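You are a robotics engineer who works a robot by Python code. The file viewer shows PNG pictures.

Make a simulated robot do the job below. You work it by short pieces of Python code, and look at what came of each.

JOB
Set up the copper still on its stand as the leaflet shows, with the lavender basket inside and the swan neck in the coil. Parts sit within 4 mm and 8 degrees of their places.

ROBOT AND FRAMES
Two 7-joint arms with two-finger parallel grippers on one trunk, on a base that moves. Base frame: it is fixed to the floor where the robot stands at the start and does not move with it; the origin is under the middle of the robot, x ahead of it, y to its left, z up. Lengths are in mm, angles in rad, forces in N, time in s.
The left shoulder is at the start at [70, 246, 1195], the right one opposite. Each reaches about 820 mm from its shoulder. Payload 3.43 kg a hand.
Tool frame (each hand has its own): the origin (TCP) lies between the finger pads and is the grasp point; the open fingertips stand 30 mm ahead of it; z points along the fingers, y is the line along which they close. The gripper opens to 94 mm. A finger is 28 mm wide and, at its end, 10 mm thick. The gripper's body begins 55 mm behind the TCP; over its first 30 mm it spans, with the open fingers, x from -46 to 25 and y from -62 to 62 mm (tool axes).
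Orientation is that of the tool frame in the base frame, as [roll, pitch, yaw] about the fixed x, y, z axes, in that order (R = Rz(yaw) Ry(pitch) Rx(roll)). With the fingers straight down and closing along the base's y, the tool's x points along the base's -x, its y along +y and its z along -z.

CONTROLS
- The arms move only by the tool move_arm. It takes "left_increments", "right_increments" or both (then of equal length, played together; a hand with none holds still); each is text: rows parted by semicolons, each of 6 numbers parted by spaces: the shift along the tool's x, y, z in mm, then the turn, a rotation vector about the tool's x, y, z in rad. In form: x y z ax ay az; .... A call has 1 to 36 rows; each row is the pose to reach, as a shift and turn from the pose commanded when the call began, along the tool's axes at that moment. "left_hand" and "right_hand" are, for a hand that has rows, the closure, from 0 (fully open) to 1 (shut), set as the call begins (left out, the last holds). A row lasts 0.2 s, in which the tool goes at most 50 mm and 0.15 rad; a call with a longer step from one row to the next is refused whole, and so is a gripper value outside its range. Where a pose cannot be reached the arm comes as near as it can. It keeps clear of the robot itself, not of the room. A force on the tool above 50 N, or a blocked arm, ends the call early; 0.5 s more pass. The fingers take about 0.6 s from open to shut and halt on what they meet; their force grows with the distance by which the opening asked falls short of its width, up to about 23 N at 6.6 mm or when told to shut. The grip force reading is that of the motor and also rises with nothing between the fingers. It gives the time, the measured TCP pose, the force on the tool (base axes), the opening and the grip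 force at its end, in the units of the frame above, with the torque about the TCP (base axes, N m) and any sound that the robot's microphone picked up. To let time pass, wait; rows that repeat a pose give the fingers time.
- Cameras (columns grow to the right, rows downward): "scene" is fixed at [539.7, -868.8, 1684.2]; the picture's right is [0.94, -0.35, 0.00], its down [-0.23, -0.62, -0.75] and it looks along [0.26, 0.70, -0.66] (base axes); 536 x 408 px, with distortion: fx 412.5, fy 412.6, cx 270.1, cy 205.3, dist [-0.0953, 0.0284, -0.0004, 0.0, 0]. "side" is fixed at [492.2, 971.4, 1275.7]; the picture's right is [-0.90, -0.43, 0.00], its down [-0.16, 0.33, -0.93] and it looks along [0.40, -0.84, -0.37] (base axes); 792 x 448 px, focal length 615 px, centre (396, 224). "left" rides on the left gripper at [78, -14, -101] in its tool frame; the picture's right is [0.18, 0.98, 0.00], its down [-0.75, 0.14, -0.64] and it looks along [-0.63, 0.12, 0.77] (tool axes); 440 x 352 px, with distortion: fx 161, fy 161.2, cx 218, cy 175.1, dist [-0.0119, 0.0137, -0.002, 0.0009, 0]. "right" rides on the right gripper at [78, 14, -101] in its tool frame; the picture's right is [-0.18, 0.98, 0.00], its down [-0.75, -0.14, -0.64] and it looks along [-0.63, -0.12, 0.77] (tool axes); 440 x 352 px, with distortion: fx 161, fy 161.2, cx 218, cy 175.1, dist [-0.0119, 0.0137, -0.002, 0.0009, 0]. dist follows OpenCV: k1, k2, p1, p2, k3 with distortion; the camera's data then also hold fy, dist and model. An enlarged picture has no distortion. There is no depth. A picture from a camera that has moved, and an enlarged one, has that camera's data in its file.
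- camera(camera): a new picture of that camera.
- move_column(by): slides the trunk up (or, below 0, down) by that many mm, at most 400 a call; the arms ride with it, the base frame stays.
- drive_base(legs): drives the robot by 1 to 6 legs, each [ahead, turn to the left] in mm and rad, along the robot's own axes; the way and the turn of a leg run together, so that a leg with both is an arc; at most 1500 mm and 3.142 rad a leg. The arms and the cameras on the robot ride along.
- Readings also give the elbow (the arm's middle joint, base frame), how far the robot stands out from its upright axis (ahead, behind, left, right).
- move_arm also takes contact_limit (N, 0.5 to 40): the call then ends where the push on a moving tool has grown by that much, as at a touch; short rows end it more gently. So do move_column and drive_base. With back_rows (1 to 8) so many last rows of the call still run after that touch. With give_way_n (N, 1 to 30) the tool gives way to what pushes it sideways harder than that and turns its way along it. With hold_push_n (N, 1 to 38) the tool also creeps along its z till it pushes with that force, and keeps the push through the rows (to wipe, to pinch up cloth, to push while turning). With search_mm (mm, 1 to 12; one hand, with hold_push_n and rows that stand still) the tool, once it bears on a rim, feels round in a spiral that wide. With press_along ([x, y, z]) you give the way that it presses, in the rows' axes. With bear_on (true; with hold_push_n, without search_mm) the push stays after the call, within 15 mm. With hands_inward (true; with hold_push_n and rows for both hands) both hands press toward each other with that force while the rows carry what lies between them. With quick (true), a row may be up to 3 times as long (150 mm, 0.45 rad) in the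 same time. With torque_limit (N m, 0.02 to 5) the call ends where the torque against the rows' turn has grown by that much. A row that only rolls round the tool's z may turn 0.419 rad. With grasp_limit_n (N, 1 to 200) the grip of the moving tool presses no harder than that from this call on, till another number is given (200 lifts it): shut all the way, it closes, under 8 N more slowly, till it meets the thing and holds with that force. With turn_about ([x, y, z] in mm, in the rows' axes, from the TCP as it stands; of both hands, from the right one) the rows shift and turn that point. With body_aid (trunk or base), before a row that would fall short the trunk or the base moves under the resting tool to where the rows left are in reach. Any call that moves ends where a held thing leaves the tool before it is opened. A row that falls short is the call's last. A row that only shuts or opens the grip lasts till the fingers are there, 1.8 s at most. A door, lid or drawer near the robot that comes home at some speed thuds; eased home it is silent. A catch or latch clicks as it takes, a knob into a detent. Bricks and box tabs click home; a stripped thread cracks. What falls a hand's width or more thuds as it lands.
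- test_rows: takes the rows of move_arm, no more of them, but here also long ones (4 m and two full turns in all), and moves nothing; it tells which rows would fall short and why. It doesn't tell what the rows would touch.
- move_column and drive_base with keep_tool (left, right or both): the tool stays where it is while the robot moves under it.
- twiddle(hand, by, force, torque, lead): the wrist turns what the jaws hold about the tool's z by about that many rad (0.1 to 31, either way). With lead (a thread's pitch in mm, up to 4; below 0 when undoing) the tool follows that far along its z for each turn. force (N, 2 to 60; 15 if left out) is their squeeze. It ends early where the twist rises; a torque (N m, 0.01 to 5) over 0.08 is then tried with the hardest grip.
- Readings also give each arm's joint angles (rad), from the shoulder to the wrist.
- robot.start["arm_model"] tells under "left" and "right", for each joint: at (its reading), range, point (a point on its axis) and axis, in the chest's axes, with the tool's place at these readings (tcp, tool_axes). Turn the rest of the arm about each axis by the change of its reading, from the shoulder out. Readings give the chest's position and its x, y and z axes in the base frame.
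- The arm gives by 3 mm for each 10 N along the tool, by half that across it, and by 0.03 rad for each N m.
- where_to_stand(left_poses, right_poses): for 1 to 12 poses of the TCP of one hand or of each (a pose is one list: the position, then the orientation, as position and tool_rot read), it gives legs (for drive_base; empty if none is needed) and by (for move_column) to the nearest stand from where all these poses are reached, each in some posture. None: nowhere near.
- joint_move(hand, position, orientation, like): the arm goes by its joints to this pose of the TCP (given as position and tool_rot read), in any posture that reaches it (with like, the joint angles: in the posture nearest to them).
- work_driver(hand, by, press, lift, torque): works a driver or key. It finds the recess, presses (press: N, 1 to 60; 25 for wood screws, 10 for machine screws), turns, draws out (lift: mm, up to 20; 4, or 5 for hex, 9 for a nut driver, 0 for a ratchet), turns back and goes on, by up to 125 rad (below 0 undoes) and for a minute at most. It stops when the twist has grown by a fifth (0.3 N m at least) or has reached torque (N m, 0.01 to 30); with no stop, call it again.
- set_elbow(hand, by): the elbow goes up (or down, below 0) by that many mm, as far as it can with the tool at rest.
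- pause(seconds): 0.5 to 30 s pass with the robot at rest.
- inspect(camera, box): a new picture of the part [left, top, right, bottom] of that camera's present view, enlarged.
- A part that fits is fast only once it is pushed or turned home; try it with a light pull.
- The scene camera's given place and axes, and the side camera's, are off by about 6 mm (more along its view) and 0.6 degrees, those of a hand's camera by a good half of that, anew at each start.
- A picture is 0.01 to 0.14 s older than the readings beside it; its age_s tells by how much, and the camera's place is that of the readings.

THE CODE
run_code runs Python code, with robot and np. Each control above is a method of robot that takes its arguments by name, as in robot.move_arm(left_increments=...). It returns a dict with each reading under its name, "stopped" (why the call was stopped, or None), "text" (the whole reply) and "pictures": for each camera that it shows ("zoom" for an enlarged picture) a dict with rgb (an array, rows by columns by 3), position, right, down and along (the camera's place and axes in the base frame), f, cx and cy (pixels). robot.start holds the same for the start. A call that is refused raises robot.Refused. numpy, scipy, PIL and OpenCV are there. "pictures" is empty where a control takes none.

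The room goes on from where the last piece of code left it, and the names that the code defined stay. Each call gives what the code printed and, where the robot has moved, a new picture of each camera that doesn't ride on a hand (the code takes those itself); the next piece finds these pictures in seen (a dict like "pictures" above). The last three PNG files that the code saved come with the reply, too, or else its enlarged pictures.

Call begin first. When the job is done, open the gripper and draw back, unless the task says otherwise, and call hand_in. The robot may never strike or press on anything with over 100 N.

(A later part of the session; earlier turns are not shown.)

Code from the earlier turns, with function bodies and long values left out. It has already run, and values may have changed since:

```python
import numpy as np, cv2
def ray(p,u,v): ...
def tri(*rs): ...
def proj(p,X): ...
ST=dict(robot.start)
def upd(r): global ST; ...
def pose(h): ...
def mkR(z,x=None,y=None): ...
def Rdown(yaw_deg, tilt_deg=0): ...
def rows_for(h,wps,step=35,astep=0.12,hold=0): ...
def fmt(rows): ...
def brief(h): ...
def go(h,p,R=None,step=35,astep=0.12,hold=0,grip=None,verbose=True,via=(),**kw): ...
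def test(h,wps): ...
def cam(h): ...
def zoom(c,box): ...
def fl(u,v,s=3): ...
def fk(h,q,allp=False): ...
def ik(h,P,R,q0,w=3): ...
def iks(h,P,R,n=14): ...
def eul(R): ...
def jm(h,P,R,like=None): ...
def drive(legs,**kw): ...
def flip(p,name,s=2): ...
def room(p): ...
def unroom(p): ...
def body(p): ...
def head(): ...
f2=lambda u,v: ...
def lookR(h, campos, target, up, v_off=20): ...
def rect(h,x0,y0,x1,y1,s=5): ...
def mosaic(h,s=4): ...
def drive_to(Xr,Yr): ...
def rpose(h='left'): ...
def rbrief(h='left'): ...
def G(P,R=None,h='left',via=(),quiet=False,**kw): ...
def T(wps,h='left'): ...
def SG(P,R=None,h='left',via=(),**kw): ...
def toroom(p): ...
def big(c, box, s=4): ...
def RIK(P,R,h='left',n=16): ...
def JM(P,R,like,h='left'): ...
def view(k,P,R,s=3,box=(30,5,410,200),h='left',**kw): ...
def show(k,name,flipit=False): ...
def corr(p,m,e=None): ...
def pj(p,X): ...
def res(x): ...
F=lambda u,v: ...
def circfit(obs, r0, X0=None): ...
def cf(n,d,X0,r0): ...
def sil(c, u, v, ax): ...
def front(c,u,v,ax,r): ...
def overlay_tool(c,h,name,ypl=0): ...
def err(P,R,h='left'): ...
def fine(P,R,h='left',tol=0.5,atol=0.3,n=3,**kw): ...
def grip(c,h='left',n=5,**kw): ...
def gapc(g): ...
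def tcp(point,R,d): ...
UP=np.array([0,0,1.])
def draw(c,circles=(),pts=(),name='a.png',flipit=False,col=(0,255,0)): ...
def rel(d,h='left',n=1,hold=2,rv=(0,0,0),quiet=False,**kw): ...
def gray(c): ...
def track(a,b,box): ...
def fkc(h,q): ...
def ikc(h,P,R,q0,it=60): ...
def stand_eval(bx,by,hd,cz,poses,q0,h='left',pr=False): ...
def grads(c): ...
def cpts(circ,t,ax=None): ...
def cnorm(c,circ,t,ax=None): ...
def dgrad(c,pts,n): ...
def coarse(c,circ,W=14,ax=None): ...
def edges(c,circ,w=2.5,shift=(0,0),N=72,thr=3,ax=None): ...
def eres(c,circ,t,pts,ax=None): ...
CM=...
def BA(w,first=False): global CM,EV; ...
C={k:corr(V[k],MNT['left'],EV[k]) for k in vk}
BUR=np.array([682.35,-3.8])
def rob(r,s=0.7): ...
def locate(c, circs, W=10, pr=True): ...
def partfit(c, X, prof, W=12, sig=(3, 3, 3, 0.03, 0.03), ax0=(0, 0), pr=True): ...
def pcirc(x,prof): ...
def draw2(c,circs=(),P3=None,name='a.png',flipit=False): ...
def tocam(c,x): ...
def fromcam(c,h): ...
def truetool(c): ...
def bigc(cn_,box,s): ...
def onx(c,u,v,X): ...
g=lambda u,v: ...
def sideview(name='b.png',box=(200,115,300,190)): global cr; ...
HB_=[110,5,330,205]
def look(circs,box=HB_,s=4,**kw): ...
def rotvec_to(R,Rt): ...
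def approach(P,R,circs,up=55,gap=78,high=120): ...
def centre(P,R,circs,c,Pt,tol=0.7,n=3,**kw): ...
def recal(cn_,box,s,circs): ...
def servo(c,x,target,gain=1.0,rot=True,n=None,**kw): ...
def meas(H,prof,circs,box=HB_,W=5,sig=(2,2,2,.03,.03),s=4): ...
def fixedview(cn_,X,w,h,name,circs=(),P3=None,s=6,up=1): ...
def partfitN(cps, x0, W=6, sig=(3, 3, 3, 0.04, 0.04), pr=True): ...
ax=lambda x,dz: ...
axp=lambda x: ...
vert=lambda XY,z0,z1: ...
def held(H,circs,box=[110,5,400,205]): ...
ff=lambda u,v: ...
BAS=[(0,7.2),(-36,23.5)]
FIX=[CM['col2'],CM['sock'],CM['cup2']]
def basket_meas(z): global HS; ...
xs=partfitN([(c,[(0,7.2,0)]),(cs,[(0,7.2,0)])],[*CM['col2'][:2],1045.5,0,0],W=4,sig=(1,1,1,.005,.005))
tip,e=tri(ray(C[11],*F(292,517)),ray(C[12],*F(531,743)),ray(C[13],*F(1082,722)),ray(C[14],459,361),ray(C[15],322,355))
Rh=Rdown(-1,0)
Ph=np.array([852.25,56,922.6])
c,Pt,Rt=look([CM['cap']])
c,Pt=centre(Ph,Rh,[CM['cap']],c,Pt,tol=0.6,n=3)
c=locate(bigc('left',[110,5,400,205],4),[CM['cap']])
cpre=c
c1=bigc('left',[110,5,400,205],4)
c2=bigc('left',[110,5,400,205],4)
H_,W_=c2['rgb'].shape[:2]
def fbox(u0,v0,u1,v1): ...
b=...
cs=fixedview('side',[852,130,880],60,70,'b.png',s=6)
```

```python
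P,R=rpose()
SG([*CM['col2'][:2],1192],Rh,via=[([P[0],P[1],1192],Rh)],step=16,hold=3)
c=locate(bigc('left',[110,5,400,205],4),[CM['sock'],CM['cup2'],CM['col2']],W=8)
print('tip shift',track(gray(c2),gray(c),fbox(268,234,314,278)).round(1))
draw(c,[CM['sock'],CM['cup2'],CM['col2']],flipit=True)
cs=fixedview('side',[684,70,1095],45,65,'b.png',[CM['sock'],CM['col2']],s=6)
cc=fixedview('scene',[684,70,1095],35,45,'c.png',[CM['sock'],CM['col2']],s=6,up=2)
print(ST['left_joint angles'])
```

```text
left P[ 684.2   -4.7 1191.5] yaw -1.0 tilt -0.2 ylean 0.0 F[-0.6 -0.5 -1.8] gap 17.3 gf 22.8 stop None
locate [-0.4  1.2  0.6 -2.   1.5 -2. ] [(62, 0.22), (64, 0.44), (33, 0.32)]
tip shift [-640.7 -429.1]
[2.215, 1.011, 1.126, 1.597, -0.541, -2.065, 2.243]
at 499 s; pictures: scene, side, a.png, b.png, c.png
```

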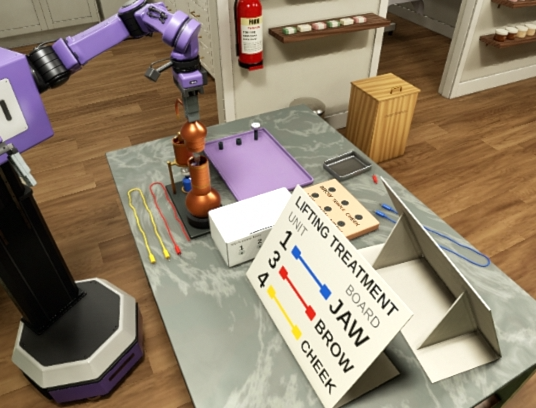

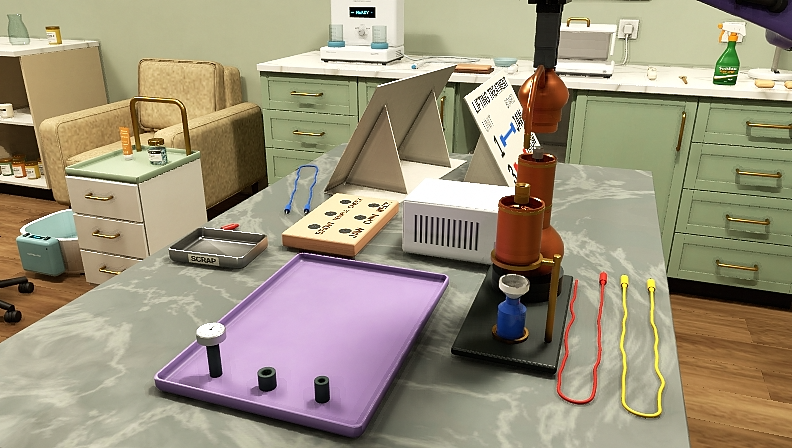

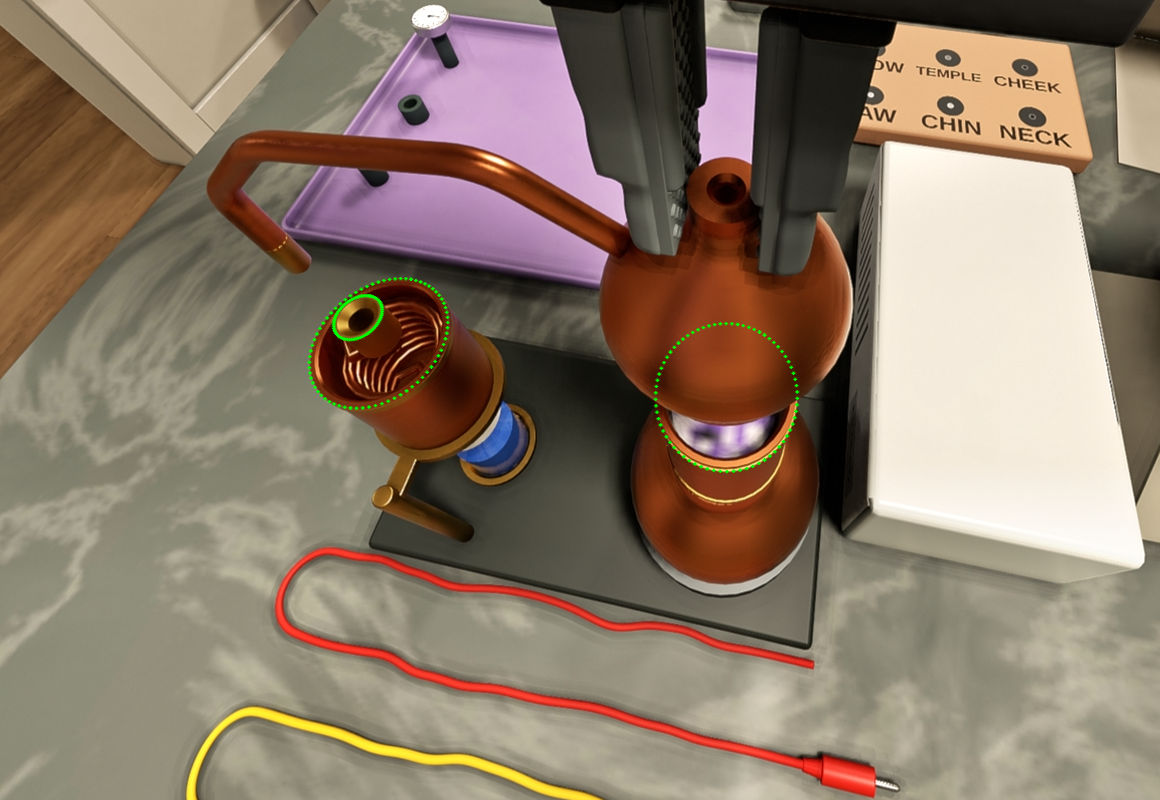

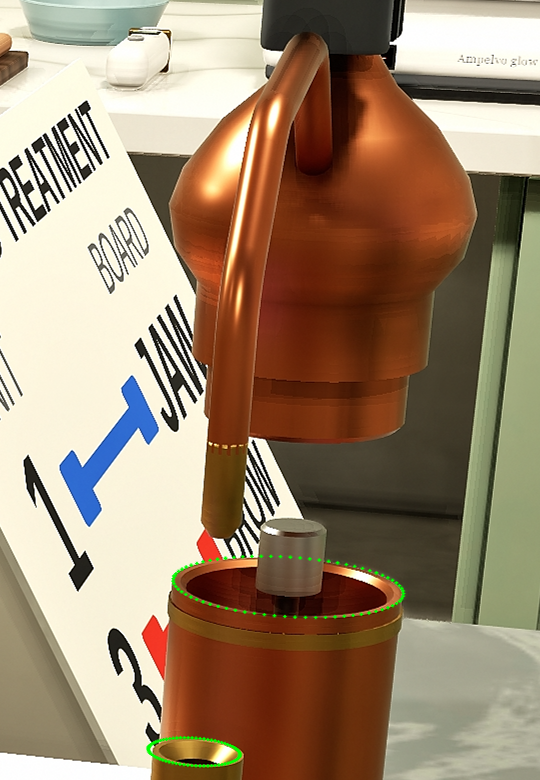

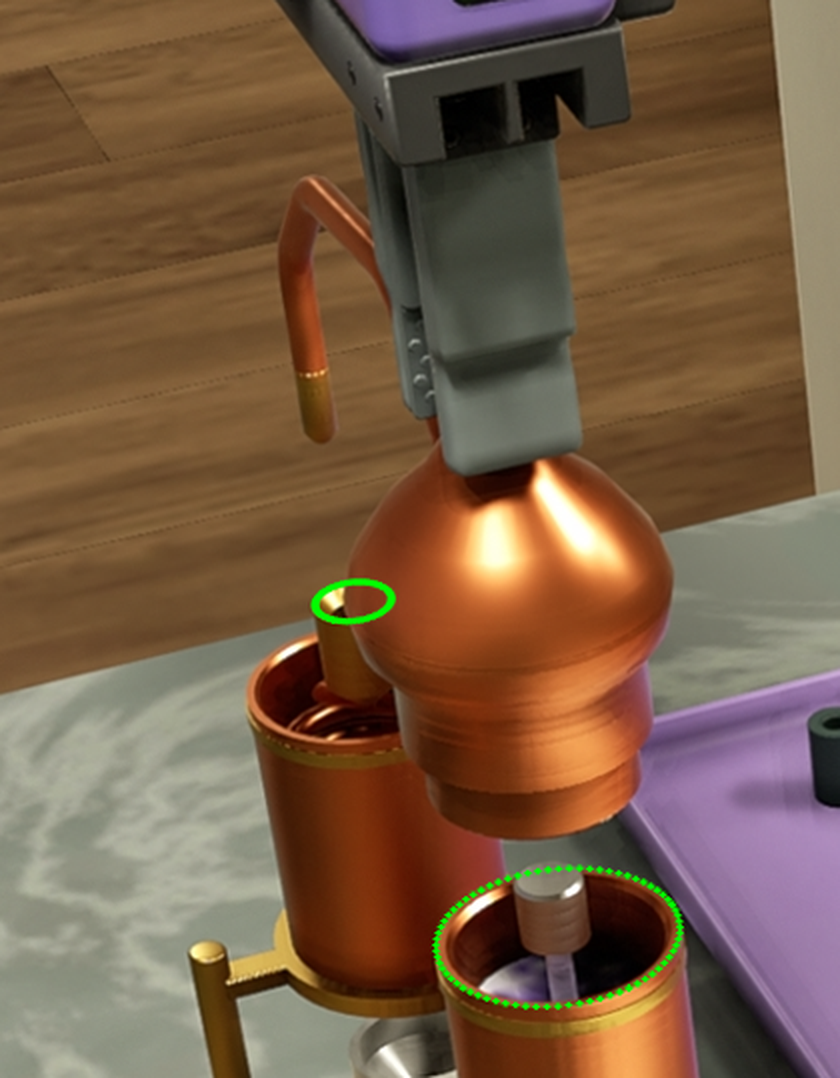

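```python
import inspect as _i
print(CM)
rbrief()
```

```text
{'ring': array([684.70550233, 151.28724928, 936.73046718,  34.01451117]), 'sring': array([684.70480272, 151.32688252, 820.58323014,  25.12418147]), 'burner': array([682.35154412,  -3.88411526, 847.44477696,  56.11449156]), 'col': array([872.60719032, 281.52184628, 899.65022494,  27.99913587]), 'cup': array([948.5526655 , 180.21983664, 886.51137893,  28.97229257]), 'pot': array([1032.34040441,   80.4502507 ,  913.55863489,   28.04233681]), 'coil': array([880.06951006, 351.03003188, 924.81835017,   9.45215681]), 'cap': array([852.24734124,  55.96510495, 905.55699927,   9.03266383]), 'funnel': array([955.16712299, 350.38661794, 847.66341446,  20.06935987]), 'thermo': array([1030.04996684,  349.41859523,  870.28909652,   16.35012901]), 'b1': array([922.05555254,  82.78599598, 863.63679074,   9.4964304 ]), 'b2': array([723.16826414, 299.46397517, 859.94389704,   9.50886658]), 'b2s': array([723.19265643, 299.63376471, 842.02044248,  18.92750703]), 'cup2': array([ 684.6,  151.5, 1012.2,   29. ]), 'sock': array([ 685.3,  151.5, 1035.1,    9.5]), 'pot2': array([682.5,  -4.4, 950. ,  28. ]), 'col2': array([ 682.83864183,   -4.90844129, 1029.97240898,   28.        ]), 'knob': array([1029.45,  259.6 ,  895.6 ,    7.2 ]), 'bask': array([1029.45,  259.6 ,  859.6 ,   23.5 ])}
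at 499 s; pictures: none, as the robot has not moved
```

```python
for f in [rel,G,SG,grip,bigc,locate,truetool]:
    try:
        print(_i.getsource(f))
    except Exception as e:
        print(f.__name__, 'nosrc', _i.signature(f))
print(rbrief(), HB_)
cs=fixedview('side',[684,70,1085],75,62,'s.png',FIX)
cc=fixedview('scene',[684,70,1085],55,45,'sc.png',FIX,up=1.5)
c=locate(bigc('left',[110,5,400,205],4),FIX)
draw2(c,FIX,name='a.png',flipit=True)
```

```text
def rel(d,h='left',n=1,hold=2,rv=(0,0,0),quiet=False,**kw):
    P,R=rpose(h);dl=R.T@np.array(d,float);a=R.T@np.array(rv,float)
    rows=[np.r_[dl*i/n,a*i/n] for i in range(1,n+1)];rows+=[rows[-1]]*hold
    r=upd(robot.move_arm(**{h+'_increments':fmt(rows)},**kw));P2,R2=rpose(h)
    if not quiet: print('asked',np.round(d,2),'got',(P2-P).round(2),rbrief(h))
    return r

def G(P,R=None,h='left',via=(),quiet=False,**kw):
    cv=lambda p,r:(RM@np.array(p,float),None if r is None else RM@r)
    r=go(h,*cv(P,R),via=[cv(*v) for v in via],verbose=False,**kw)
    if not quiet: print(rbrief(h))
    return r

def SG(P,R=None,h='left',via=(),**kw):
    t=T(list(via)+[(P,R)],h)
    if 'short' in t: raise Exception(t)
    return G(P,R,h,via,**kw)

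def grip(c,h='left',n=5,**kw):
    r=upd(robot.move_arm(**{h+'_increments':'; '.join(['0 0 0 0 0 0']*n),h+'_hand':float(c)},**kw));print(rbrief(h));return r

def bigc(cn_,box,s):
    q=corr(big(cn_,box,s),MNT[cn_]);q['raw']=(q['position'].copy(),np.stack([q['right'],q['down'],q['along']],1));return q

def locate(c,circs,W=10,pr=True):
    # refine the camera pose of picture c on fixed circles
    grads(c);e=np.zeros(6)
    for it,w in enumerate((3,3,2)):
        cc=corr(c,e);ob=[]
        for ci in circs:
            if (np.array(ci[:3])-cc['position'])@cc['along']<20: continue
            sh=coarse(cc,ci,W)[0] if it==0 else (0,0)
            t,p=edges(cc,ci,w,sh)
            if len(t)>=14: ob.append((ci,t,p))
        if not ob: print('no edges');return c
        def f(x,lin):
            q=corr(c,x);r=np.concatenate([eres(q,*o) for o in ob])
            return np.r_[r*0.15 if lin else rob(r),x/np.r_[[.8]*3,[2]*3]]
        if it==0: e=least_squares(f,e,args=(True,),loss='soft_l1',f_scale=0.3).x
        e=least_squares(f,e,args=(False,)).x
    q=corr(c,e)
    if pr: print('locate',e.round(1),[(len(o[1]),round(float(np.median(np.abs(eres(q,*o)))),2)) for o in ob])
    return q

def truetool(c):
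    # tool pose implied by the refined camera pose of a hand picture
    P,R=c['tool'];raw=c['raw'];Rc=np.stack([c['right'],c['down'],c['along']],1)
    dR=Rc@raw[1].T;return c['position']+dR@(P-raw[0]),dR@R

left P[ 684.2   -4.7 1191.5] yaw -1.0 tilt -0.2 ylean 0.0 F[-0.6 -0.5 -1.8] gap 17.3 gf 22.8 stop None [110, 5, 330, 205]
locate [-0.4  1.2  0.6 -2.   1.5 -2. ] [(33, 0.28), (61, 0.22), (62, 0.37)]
at 499 s; pictures: s.png, sc.png, a.png
```

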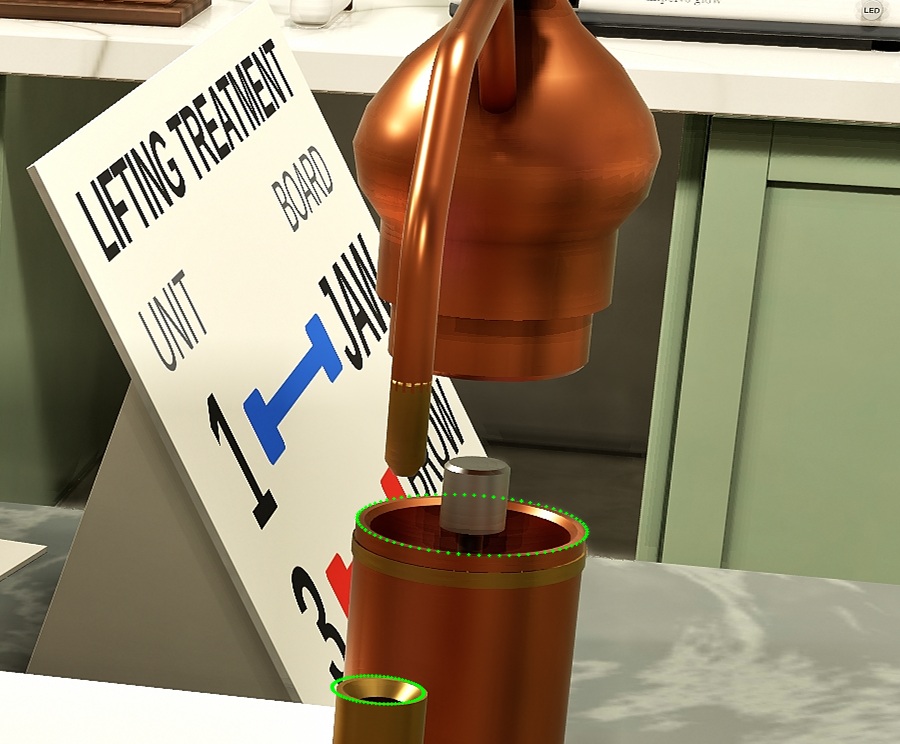

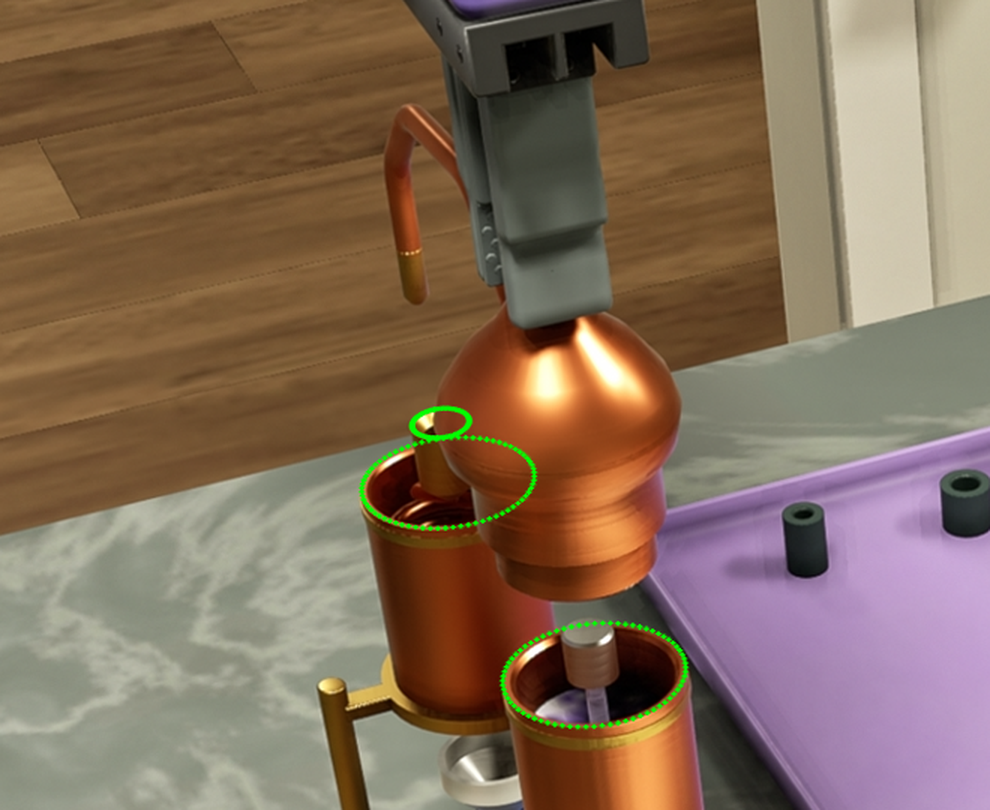

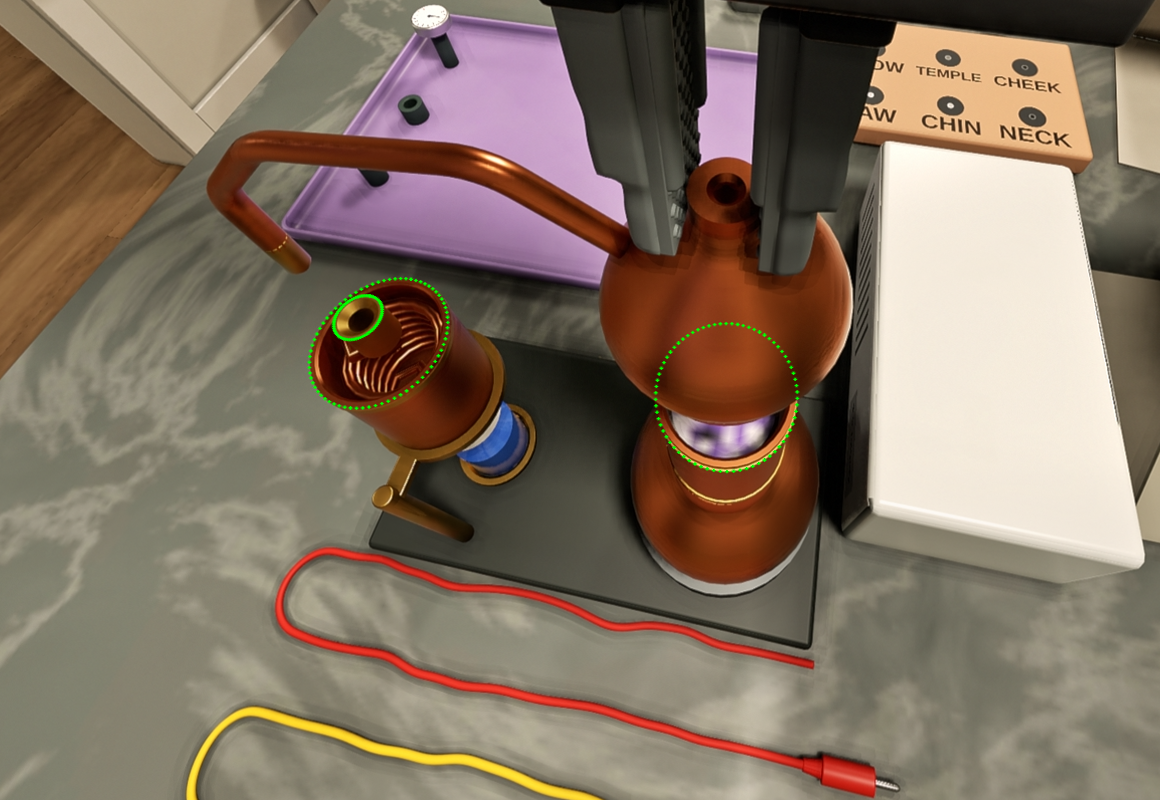

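```python
H_,W_=c['rgb'].shape[:2]
print('tip',tri(ray(cs,404,474),ray(cc,416/1.5,301/1.5),ray(c,W_-1-302,H_-1-267)))
print('tip ring',tri(ray(cs,411,384),ray(cc,411/1.5,250/1.5),ray(c,W_-1-283,H_-1-250)))
x=partfitN([(cs,[(-102,24,1),(-86,28,1)]),(cc,[(-102,24,1),(-86,28,1)]),(c,[(0,9.03,0)])],[683.5,-4.7,1172.5,0,0],W=8)
print(ax(x,-102),ax(x,-86))
prof=[(-102,24),(-86,28),(0,9.03)]
draw2(cs,FIX,pcirc(x,prof),name='s.png');draw2(cc,FIX,pcirc(x,prof),name='sc.png');draw2(c,FIX,pcirc(x,prof),name='a.png',flipit=True)
print(truetool(c)[0])
```

```text
tip (array([ 684. ,  150.5, 1081.8]), [0.4, 0.3, 0.7])
tip ring (array([ 683.7,  147.4, 1100.2]), [0.5, 1.4, 1.4])
partN [ 684.12   -4.6  1173.5 ] lean deg [0.64 0.86] [(19, 1.31), (33, 0.82), (45, 0.56), (31, 1.29), (70, 0.18)]
[ 682.5859724    -3.4622796  1071.51617459] [ 682.82700929   -3.64006325 1087.51337104]
[ 685.67911377   -4.62357774 1191.97724342]
at 499 s; pictures: s.png, sc.png, a.png
```

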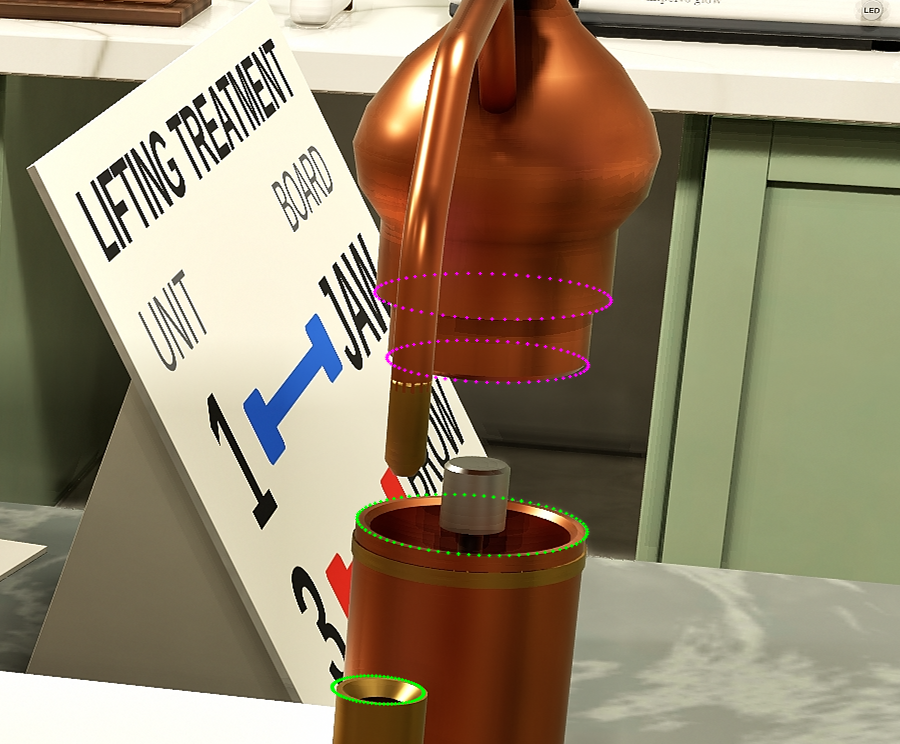

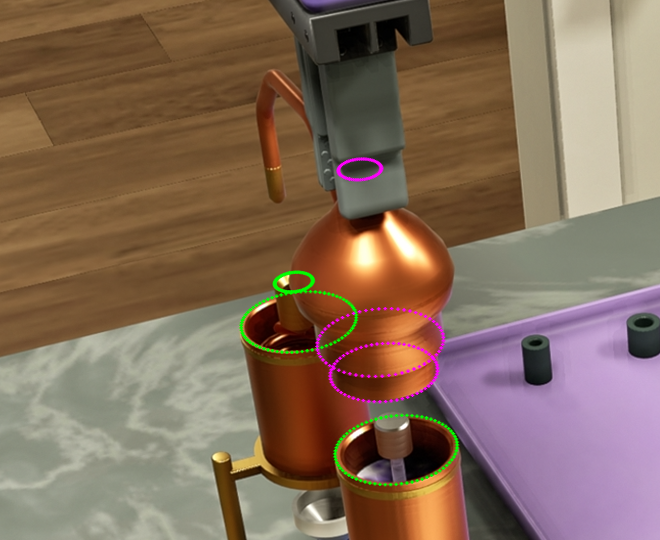

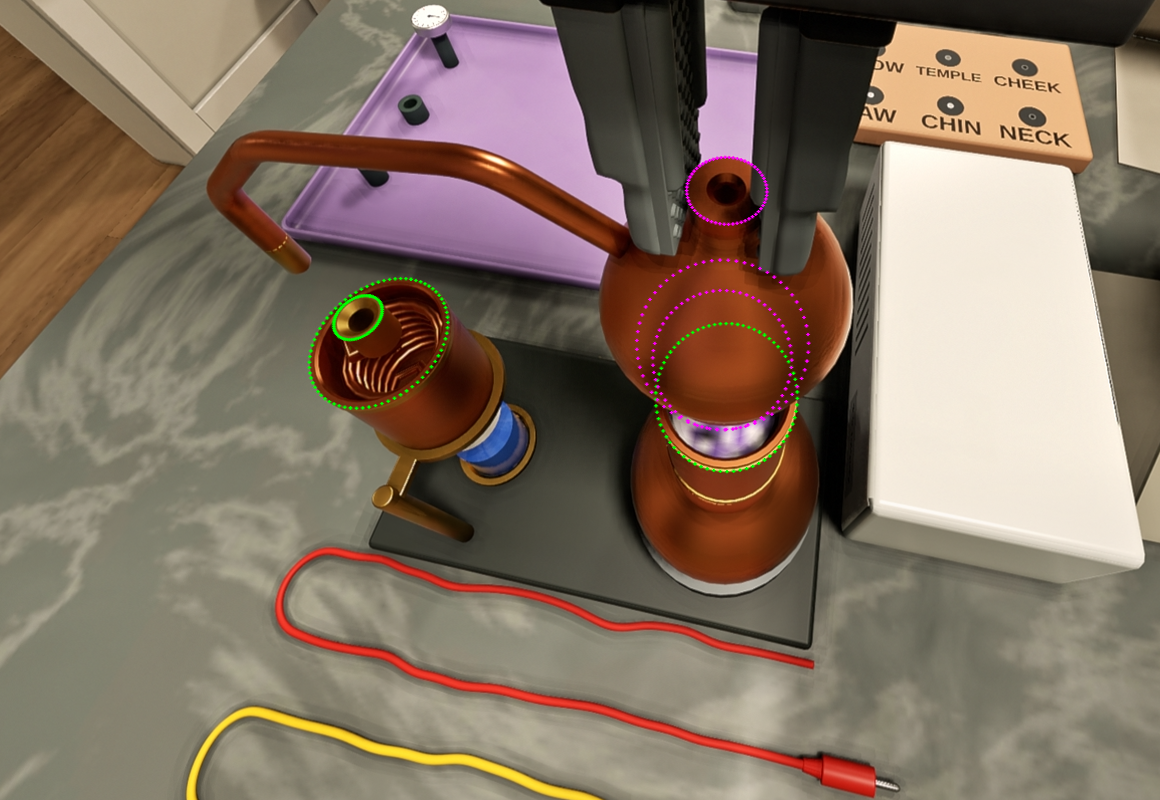

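```python
rel([-0.5,0,-35],n=7,hold=3,rv=np.radians([-0.3,-0.5,-0.3]),contact_limit=4)
def capview():
    global cs,cc,c
    cs=fixedview('side',[684,70,1065],70,58,'s.png',FIX)
    cc=fixedview('scene',[684,70,1065],50,45,'sc.png',FIX,up=1.5)
    c=locate(bigc('left',[110,5,400,205],4),FIX)
    draw2(c,FIX,name='a.png',flipit=True)
capview()
```

```text
asked [ -0.5   0.  -35. ] got [ -1.14  -1.07 -34.7 ] left P[ 683.1   -5.8 1156.8] yaw -1.6 tilt 0.1 ylean -0.3 F[-0.1  0.7 -1.9] gap 17.3 gf 23.3 stop None
locate [-0.4  0.6  0.5 -0.5  1.3 -2.1] [(26, 0.22), (56, 0.23), (60, 0.48)]
at 501 s; pictures: scene, side, s.png, sc.png, a.png
```

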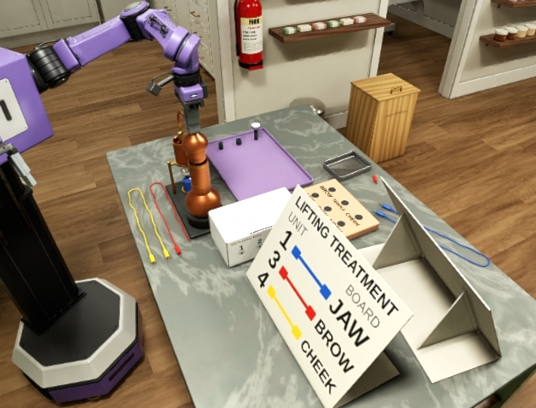

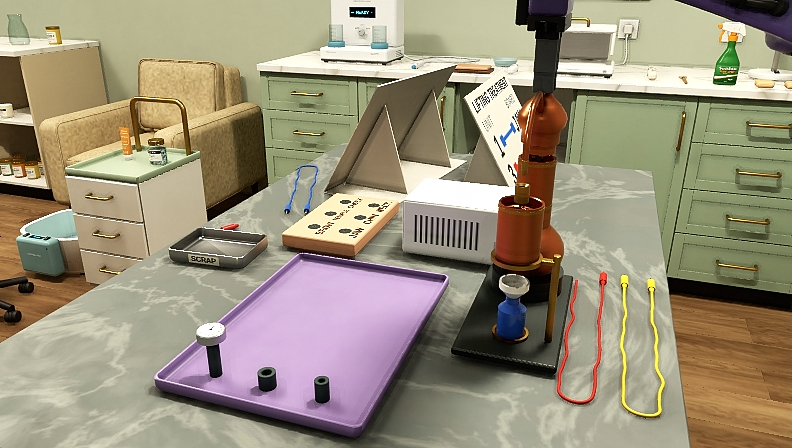

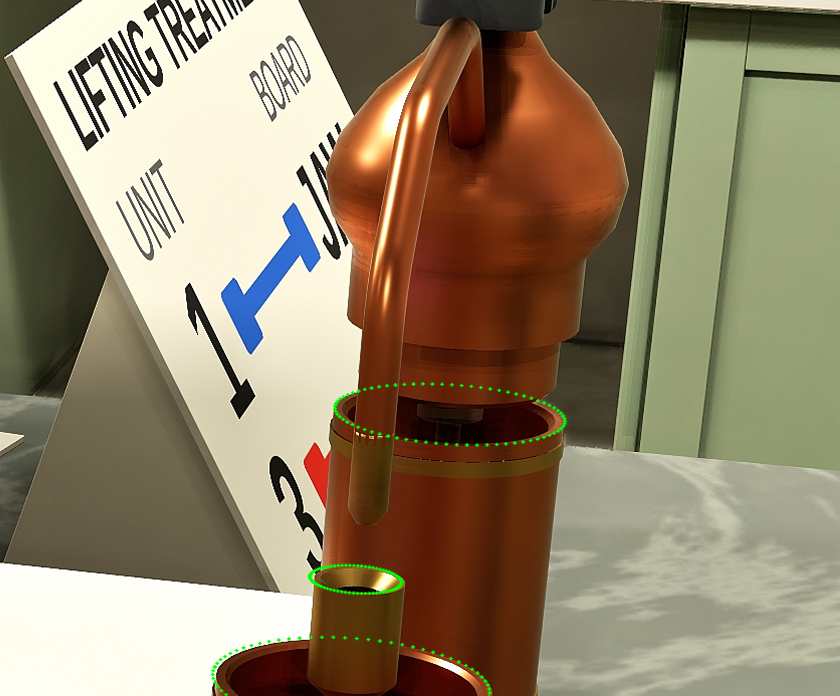

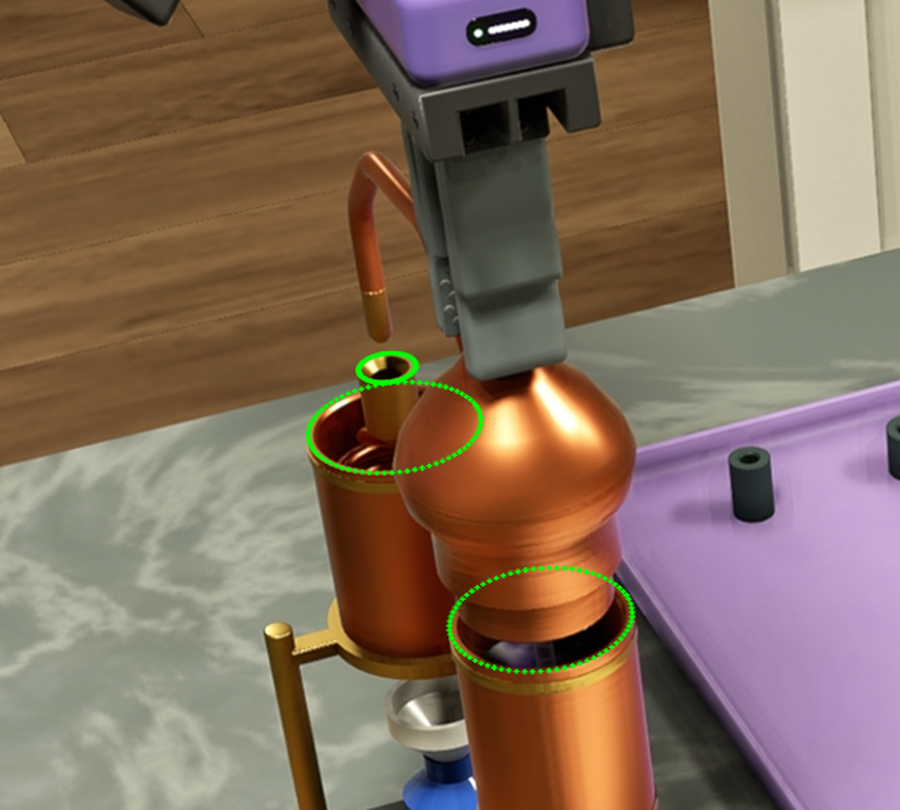

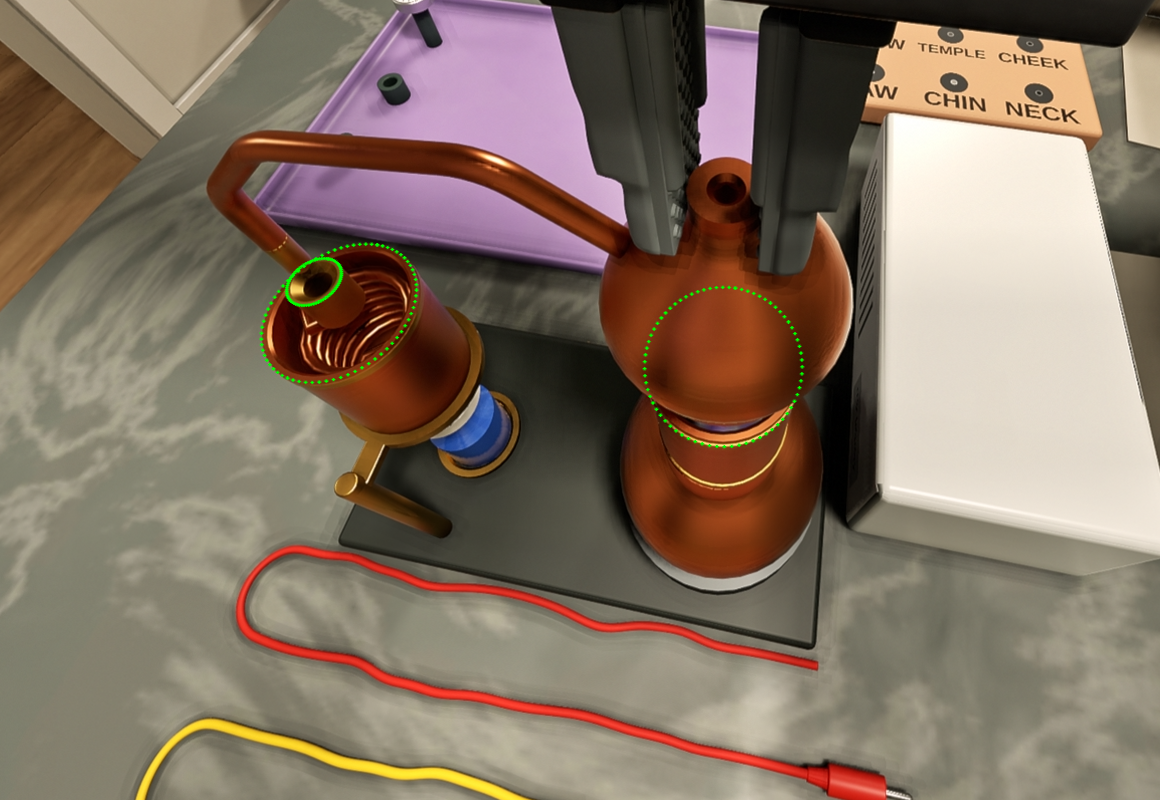

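```python
print('tip',tri(ray(cs,368,523),ray(cc,380/1.5,340/1.5),ray(c,W_-1-302,H_-1-267)))
x=partfitN([(cs,[(-102,24,1),(-86,28,1)]),(cc,[(-102,24,1),(-86,28,1)]),(c,[(0,9.03,0)])],[683,-5.5,1138.7,0,0.005],W=6)
print(ax(x,-102),ax(x,-86))
draw2(cs,FIX,pcirc(x,prof),name='s.png');draw2(cc,FIX,pcirc(x,prof),name='sc.png')
print(truetool(c)[0])
```

```text
tip (array([ 684.3,  149.5, 1047.1]), [0.5, 0.3, 0.8])
partN [ 683.06   -5.24 1139.71] lean deg [-0.15  1.04] [(16, 0.69), (27, 0.67), (39, 1.08), (41, 0.95), (65, 0.18)]
[ 681.2055275    -5.51215181 1037.73077507] [ 681.49645214   -5.46927428 1053.72807248]
[ 683.93966747   -5.88558903 1156.8373305 ]
at 501 s; pictures: s.png, sc.png
```

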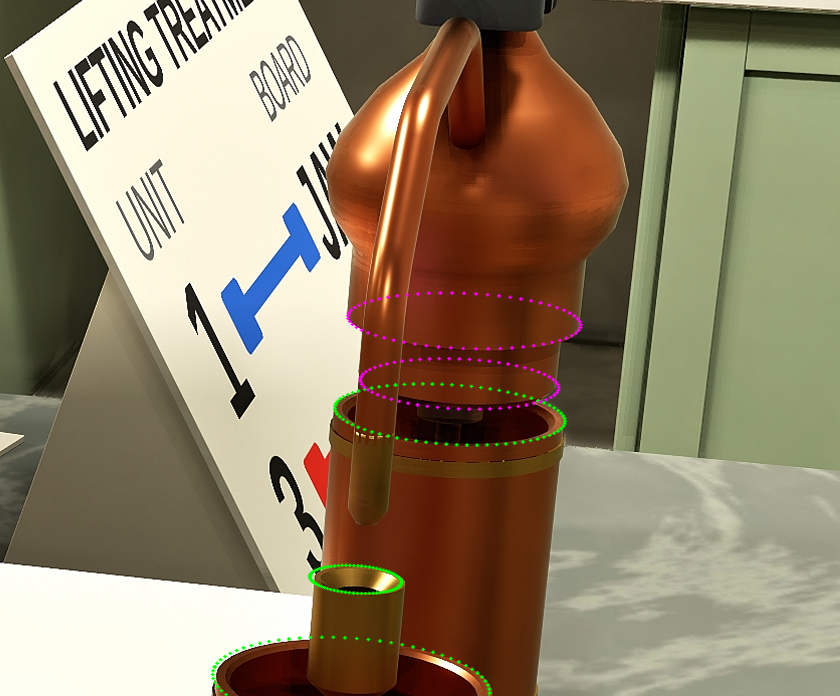

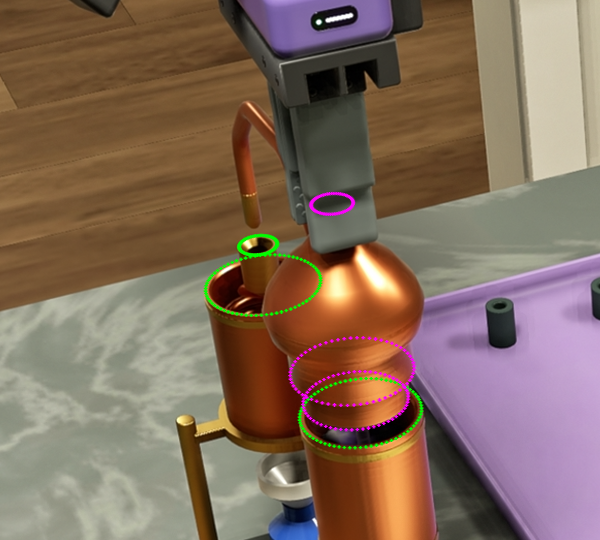

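```python
rel([0.5,1.2,-4],n=4,hold=3,rv=np.radians([0,-0.5,0]),contact_limit=4)
capview()
x=partfitN([(cs,[(-86,28,1)]),(cc,[(-102,24,1),(-86,28,1)]),(c,[(0,9.03,0)])],[683.3,-4.3,1135.5,0,0.008],W=6)
print(ax(x,-102),ax(x,-86));print(truetool(c)[0])
```

```text
asked [ 0.5  1.2 -4. ] got [ 0.19  2.29 -3.7 ] left P[ 683.3   -3.5 1153.1] yaw -1.6 tilt 0.8 ylean -0.2 F[-0.1  0.7 -2.3] gap 17.3 gf 23.0 stop None
locate [ 0.5  0.1  1.4 -0.1  1.8 -2.3] [(27, 0.26), (57, 0.21), (54, 0.47)]
partN [ 683.69   -3.13 1135.53] lean deg [1.01 0.05] [(29, 0.57), (45, 0.38), (40, 1.01), (65, 0.27)]
[ 683.59200502   -1.34070857 1033.5425246 ] [ 683.60696702   -1.62172555 1049.54004959]
[ 684.14484237   -2.63164783 1152.11813621]
at 503 s; pictures: scene, side, s.png, sc.png, a.png
```

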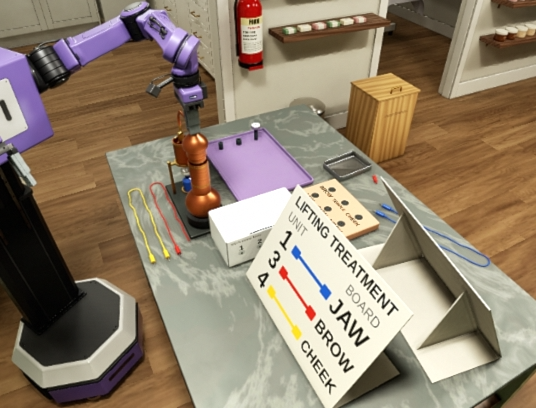

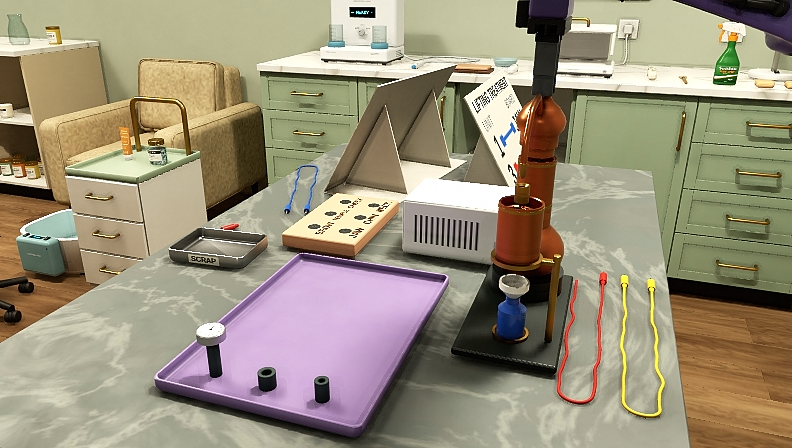

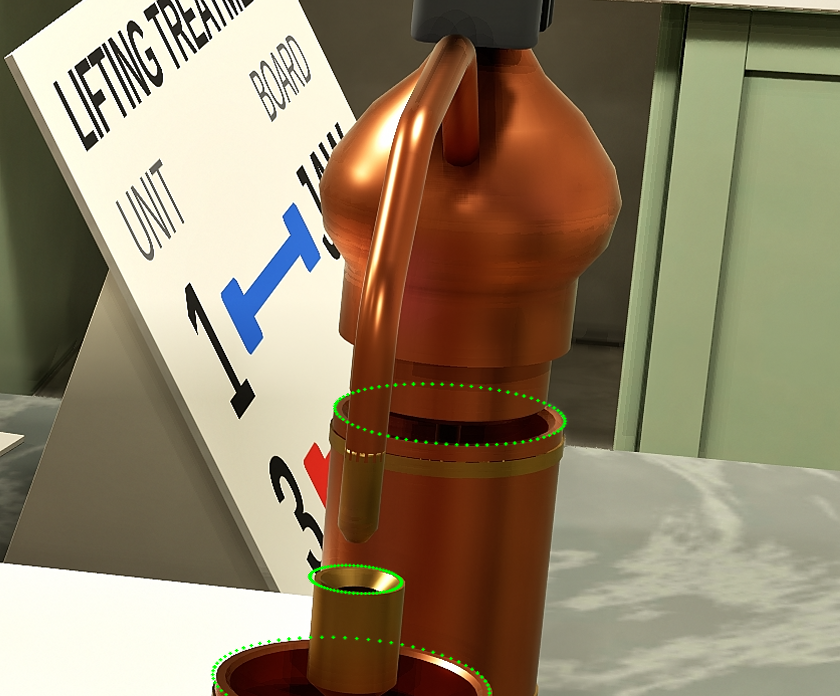

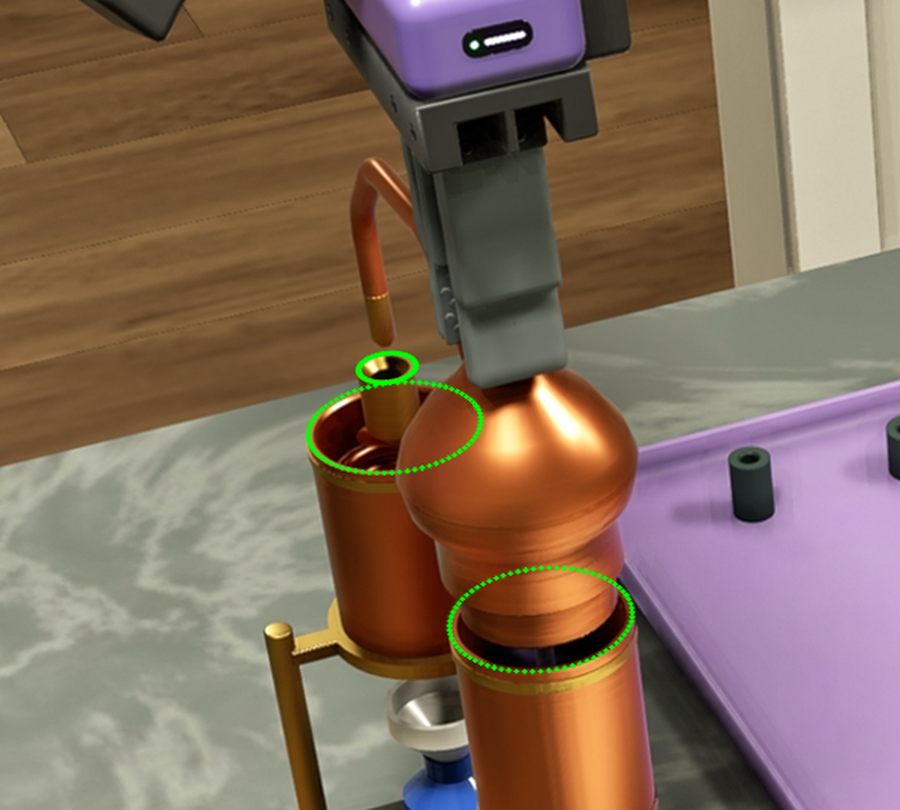

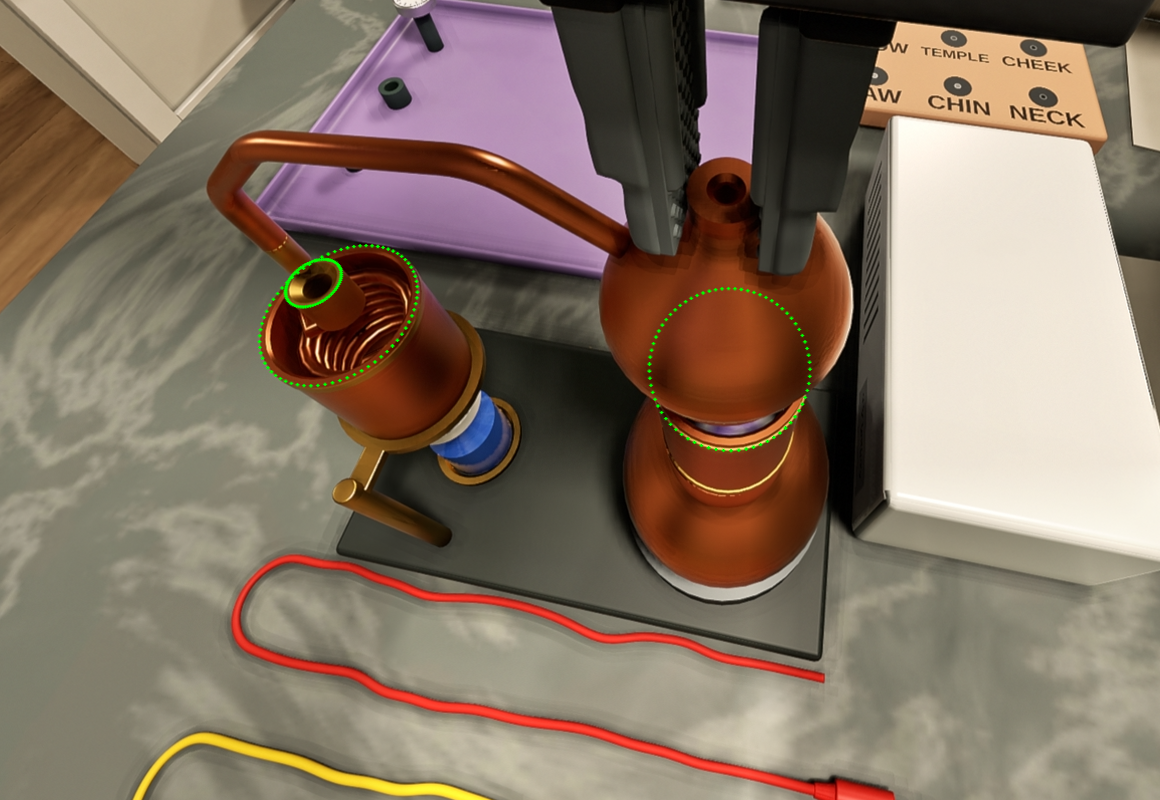

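```python
print('tip',tri(ray(cs,357,541),ray(cc,383/1.5,345/1.5),ray(c,W_-1-302,H_-1-267)))
Hc=tocam(c,x)
rel([0,-1.3,-1],n=3,hold=3,contact_limit=4)
capview()
x=partfitN([(cs,[(-86,28,1)]),(cc,[(-102,24,1),(-86,28,1)]),(c,[(0,9.03,0)])],[683.5,-4.3,1134.5,0.005,0.002],W=6)
print(ax(x,-102),ax(x,-86));print(truetool(c)[0])
```

```text
tip (array([ 685.9,  152. , 1043.6]), [0.4, 0.6, 0.9])
asked [ 0.  -1.3 -1. ] got [-0.29 -0.67  0.8 ] left P[ 683.    -4.1 1153.9] yaw -1.6 tilt 0.8 ylean -0.2 F[-1.   0.3 -1.4] gap 17.3 gf 22.7 stop None
locate [-0.5  0.2  0.8  0.   0.9 -2.2] [(25, 0.2), (53, 0.17), (50, 0.42)]
partN [ 684.22   -4.49 1134.98] lean deg [0.86 0.1 ] [(27, 0.59), (45, 0.35), (36, 1.14), (64, 0.26)]
[ 684.04034943   -2.95405234 1032.98997623] [ 684.06926707   -3.19448262 1048.98814354]
[ 683.67671401   -4.38285989 1153.37188201]
at 504 s; pictures: scene, side, s.png, sc.png, a.png
```

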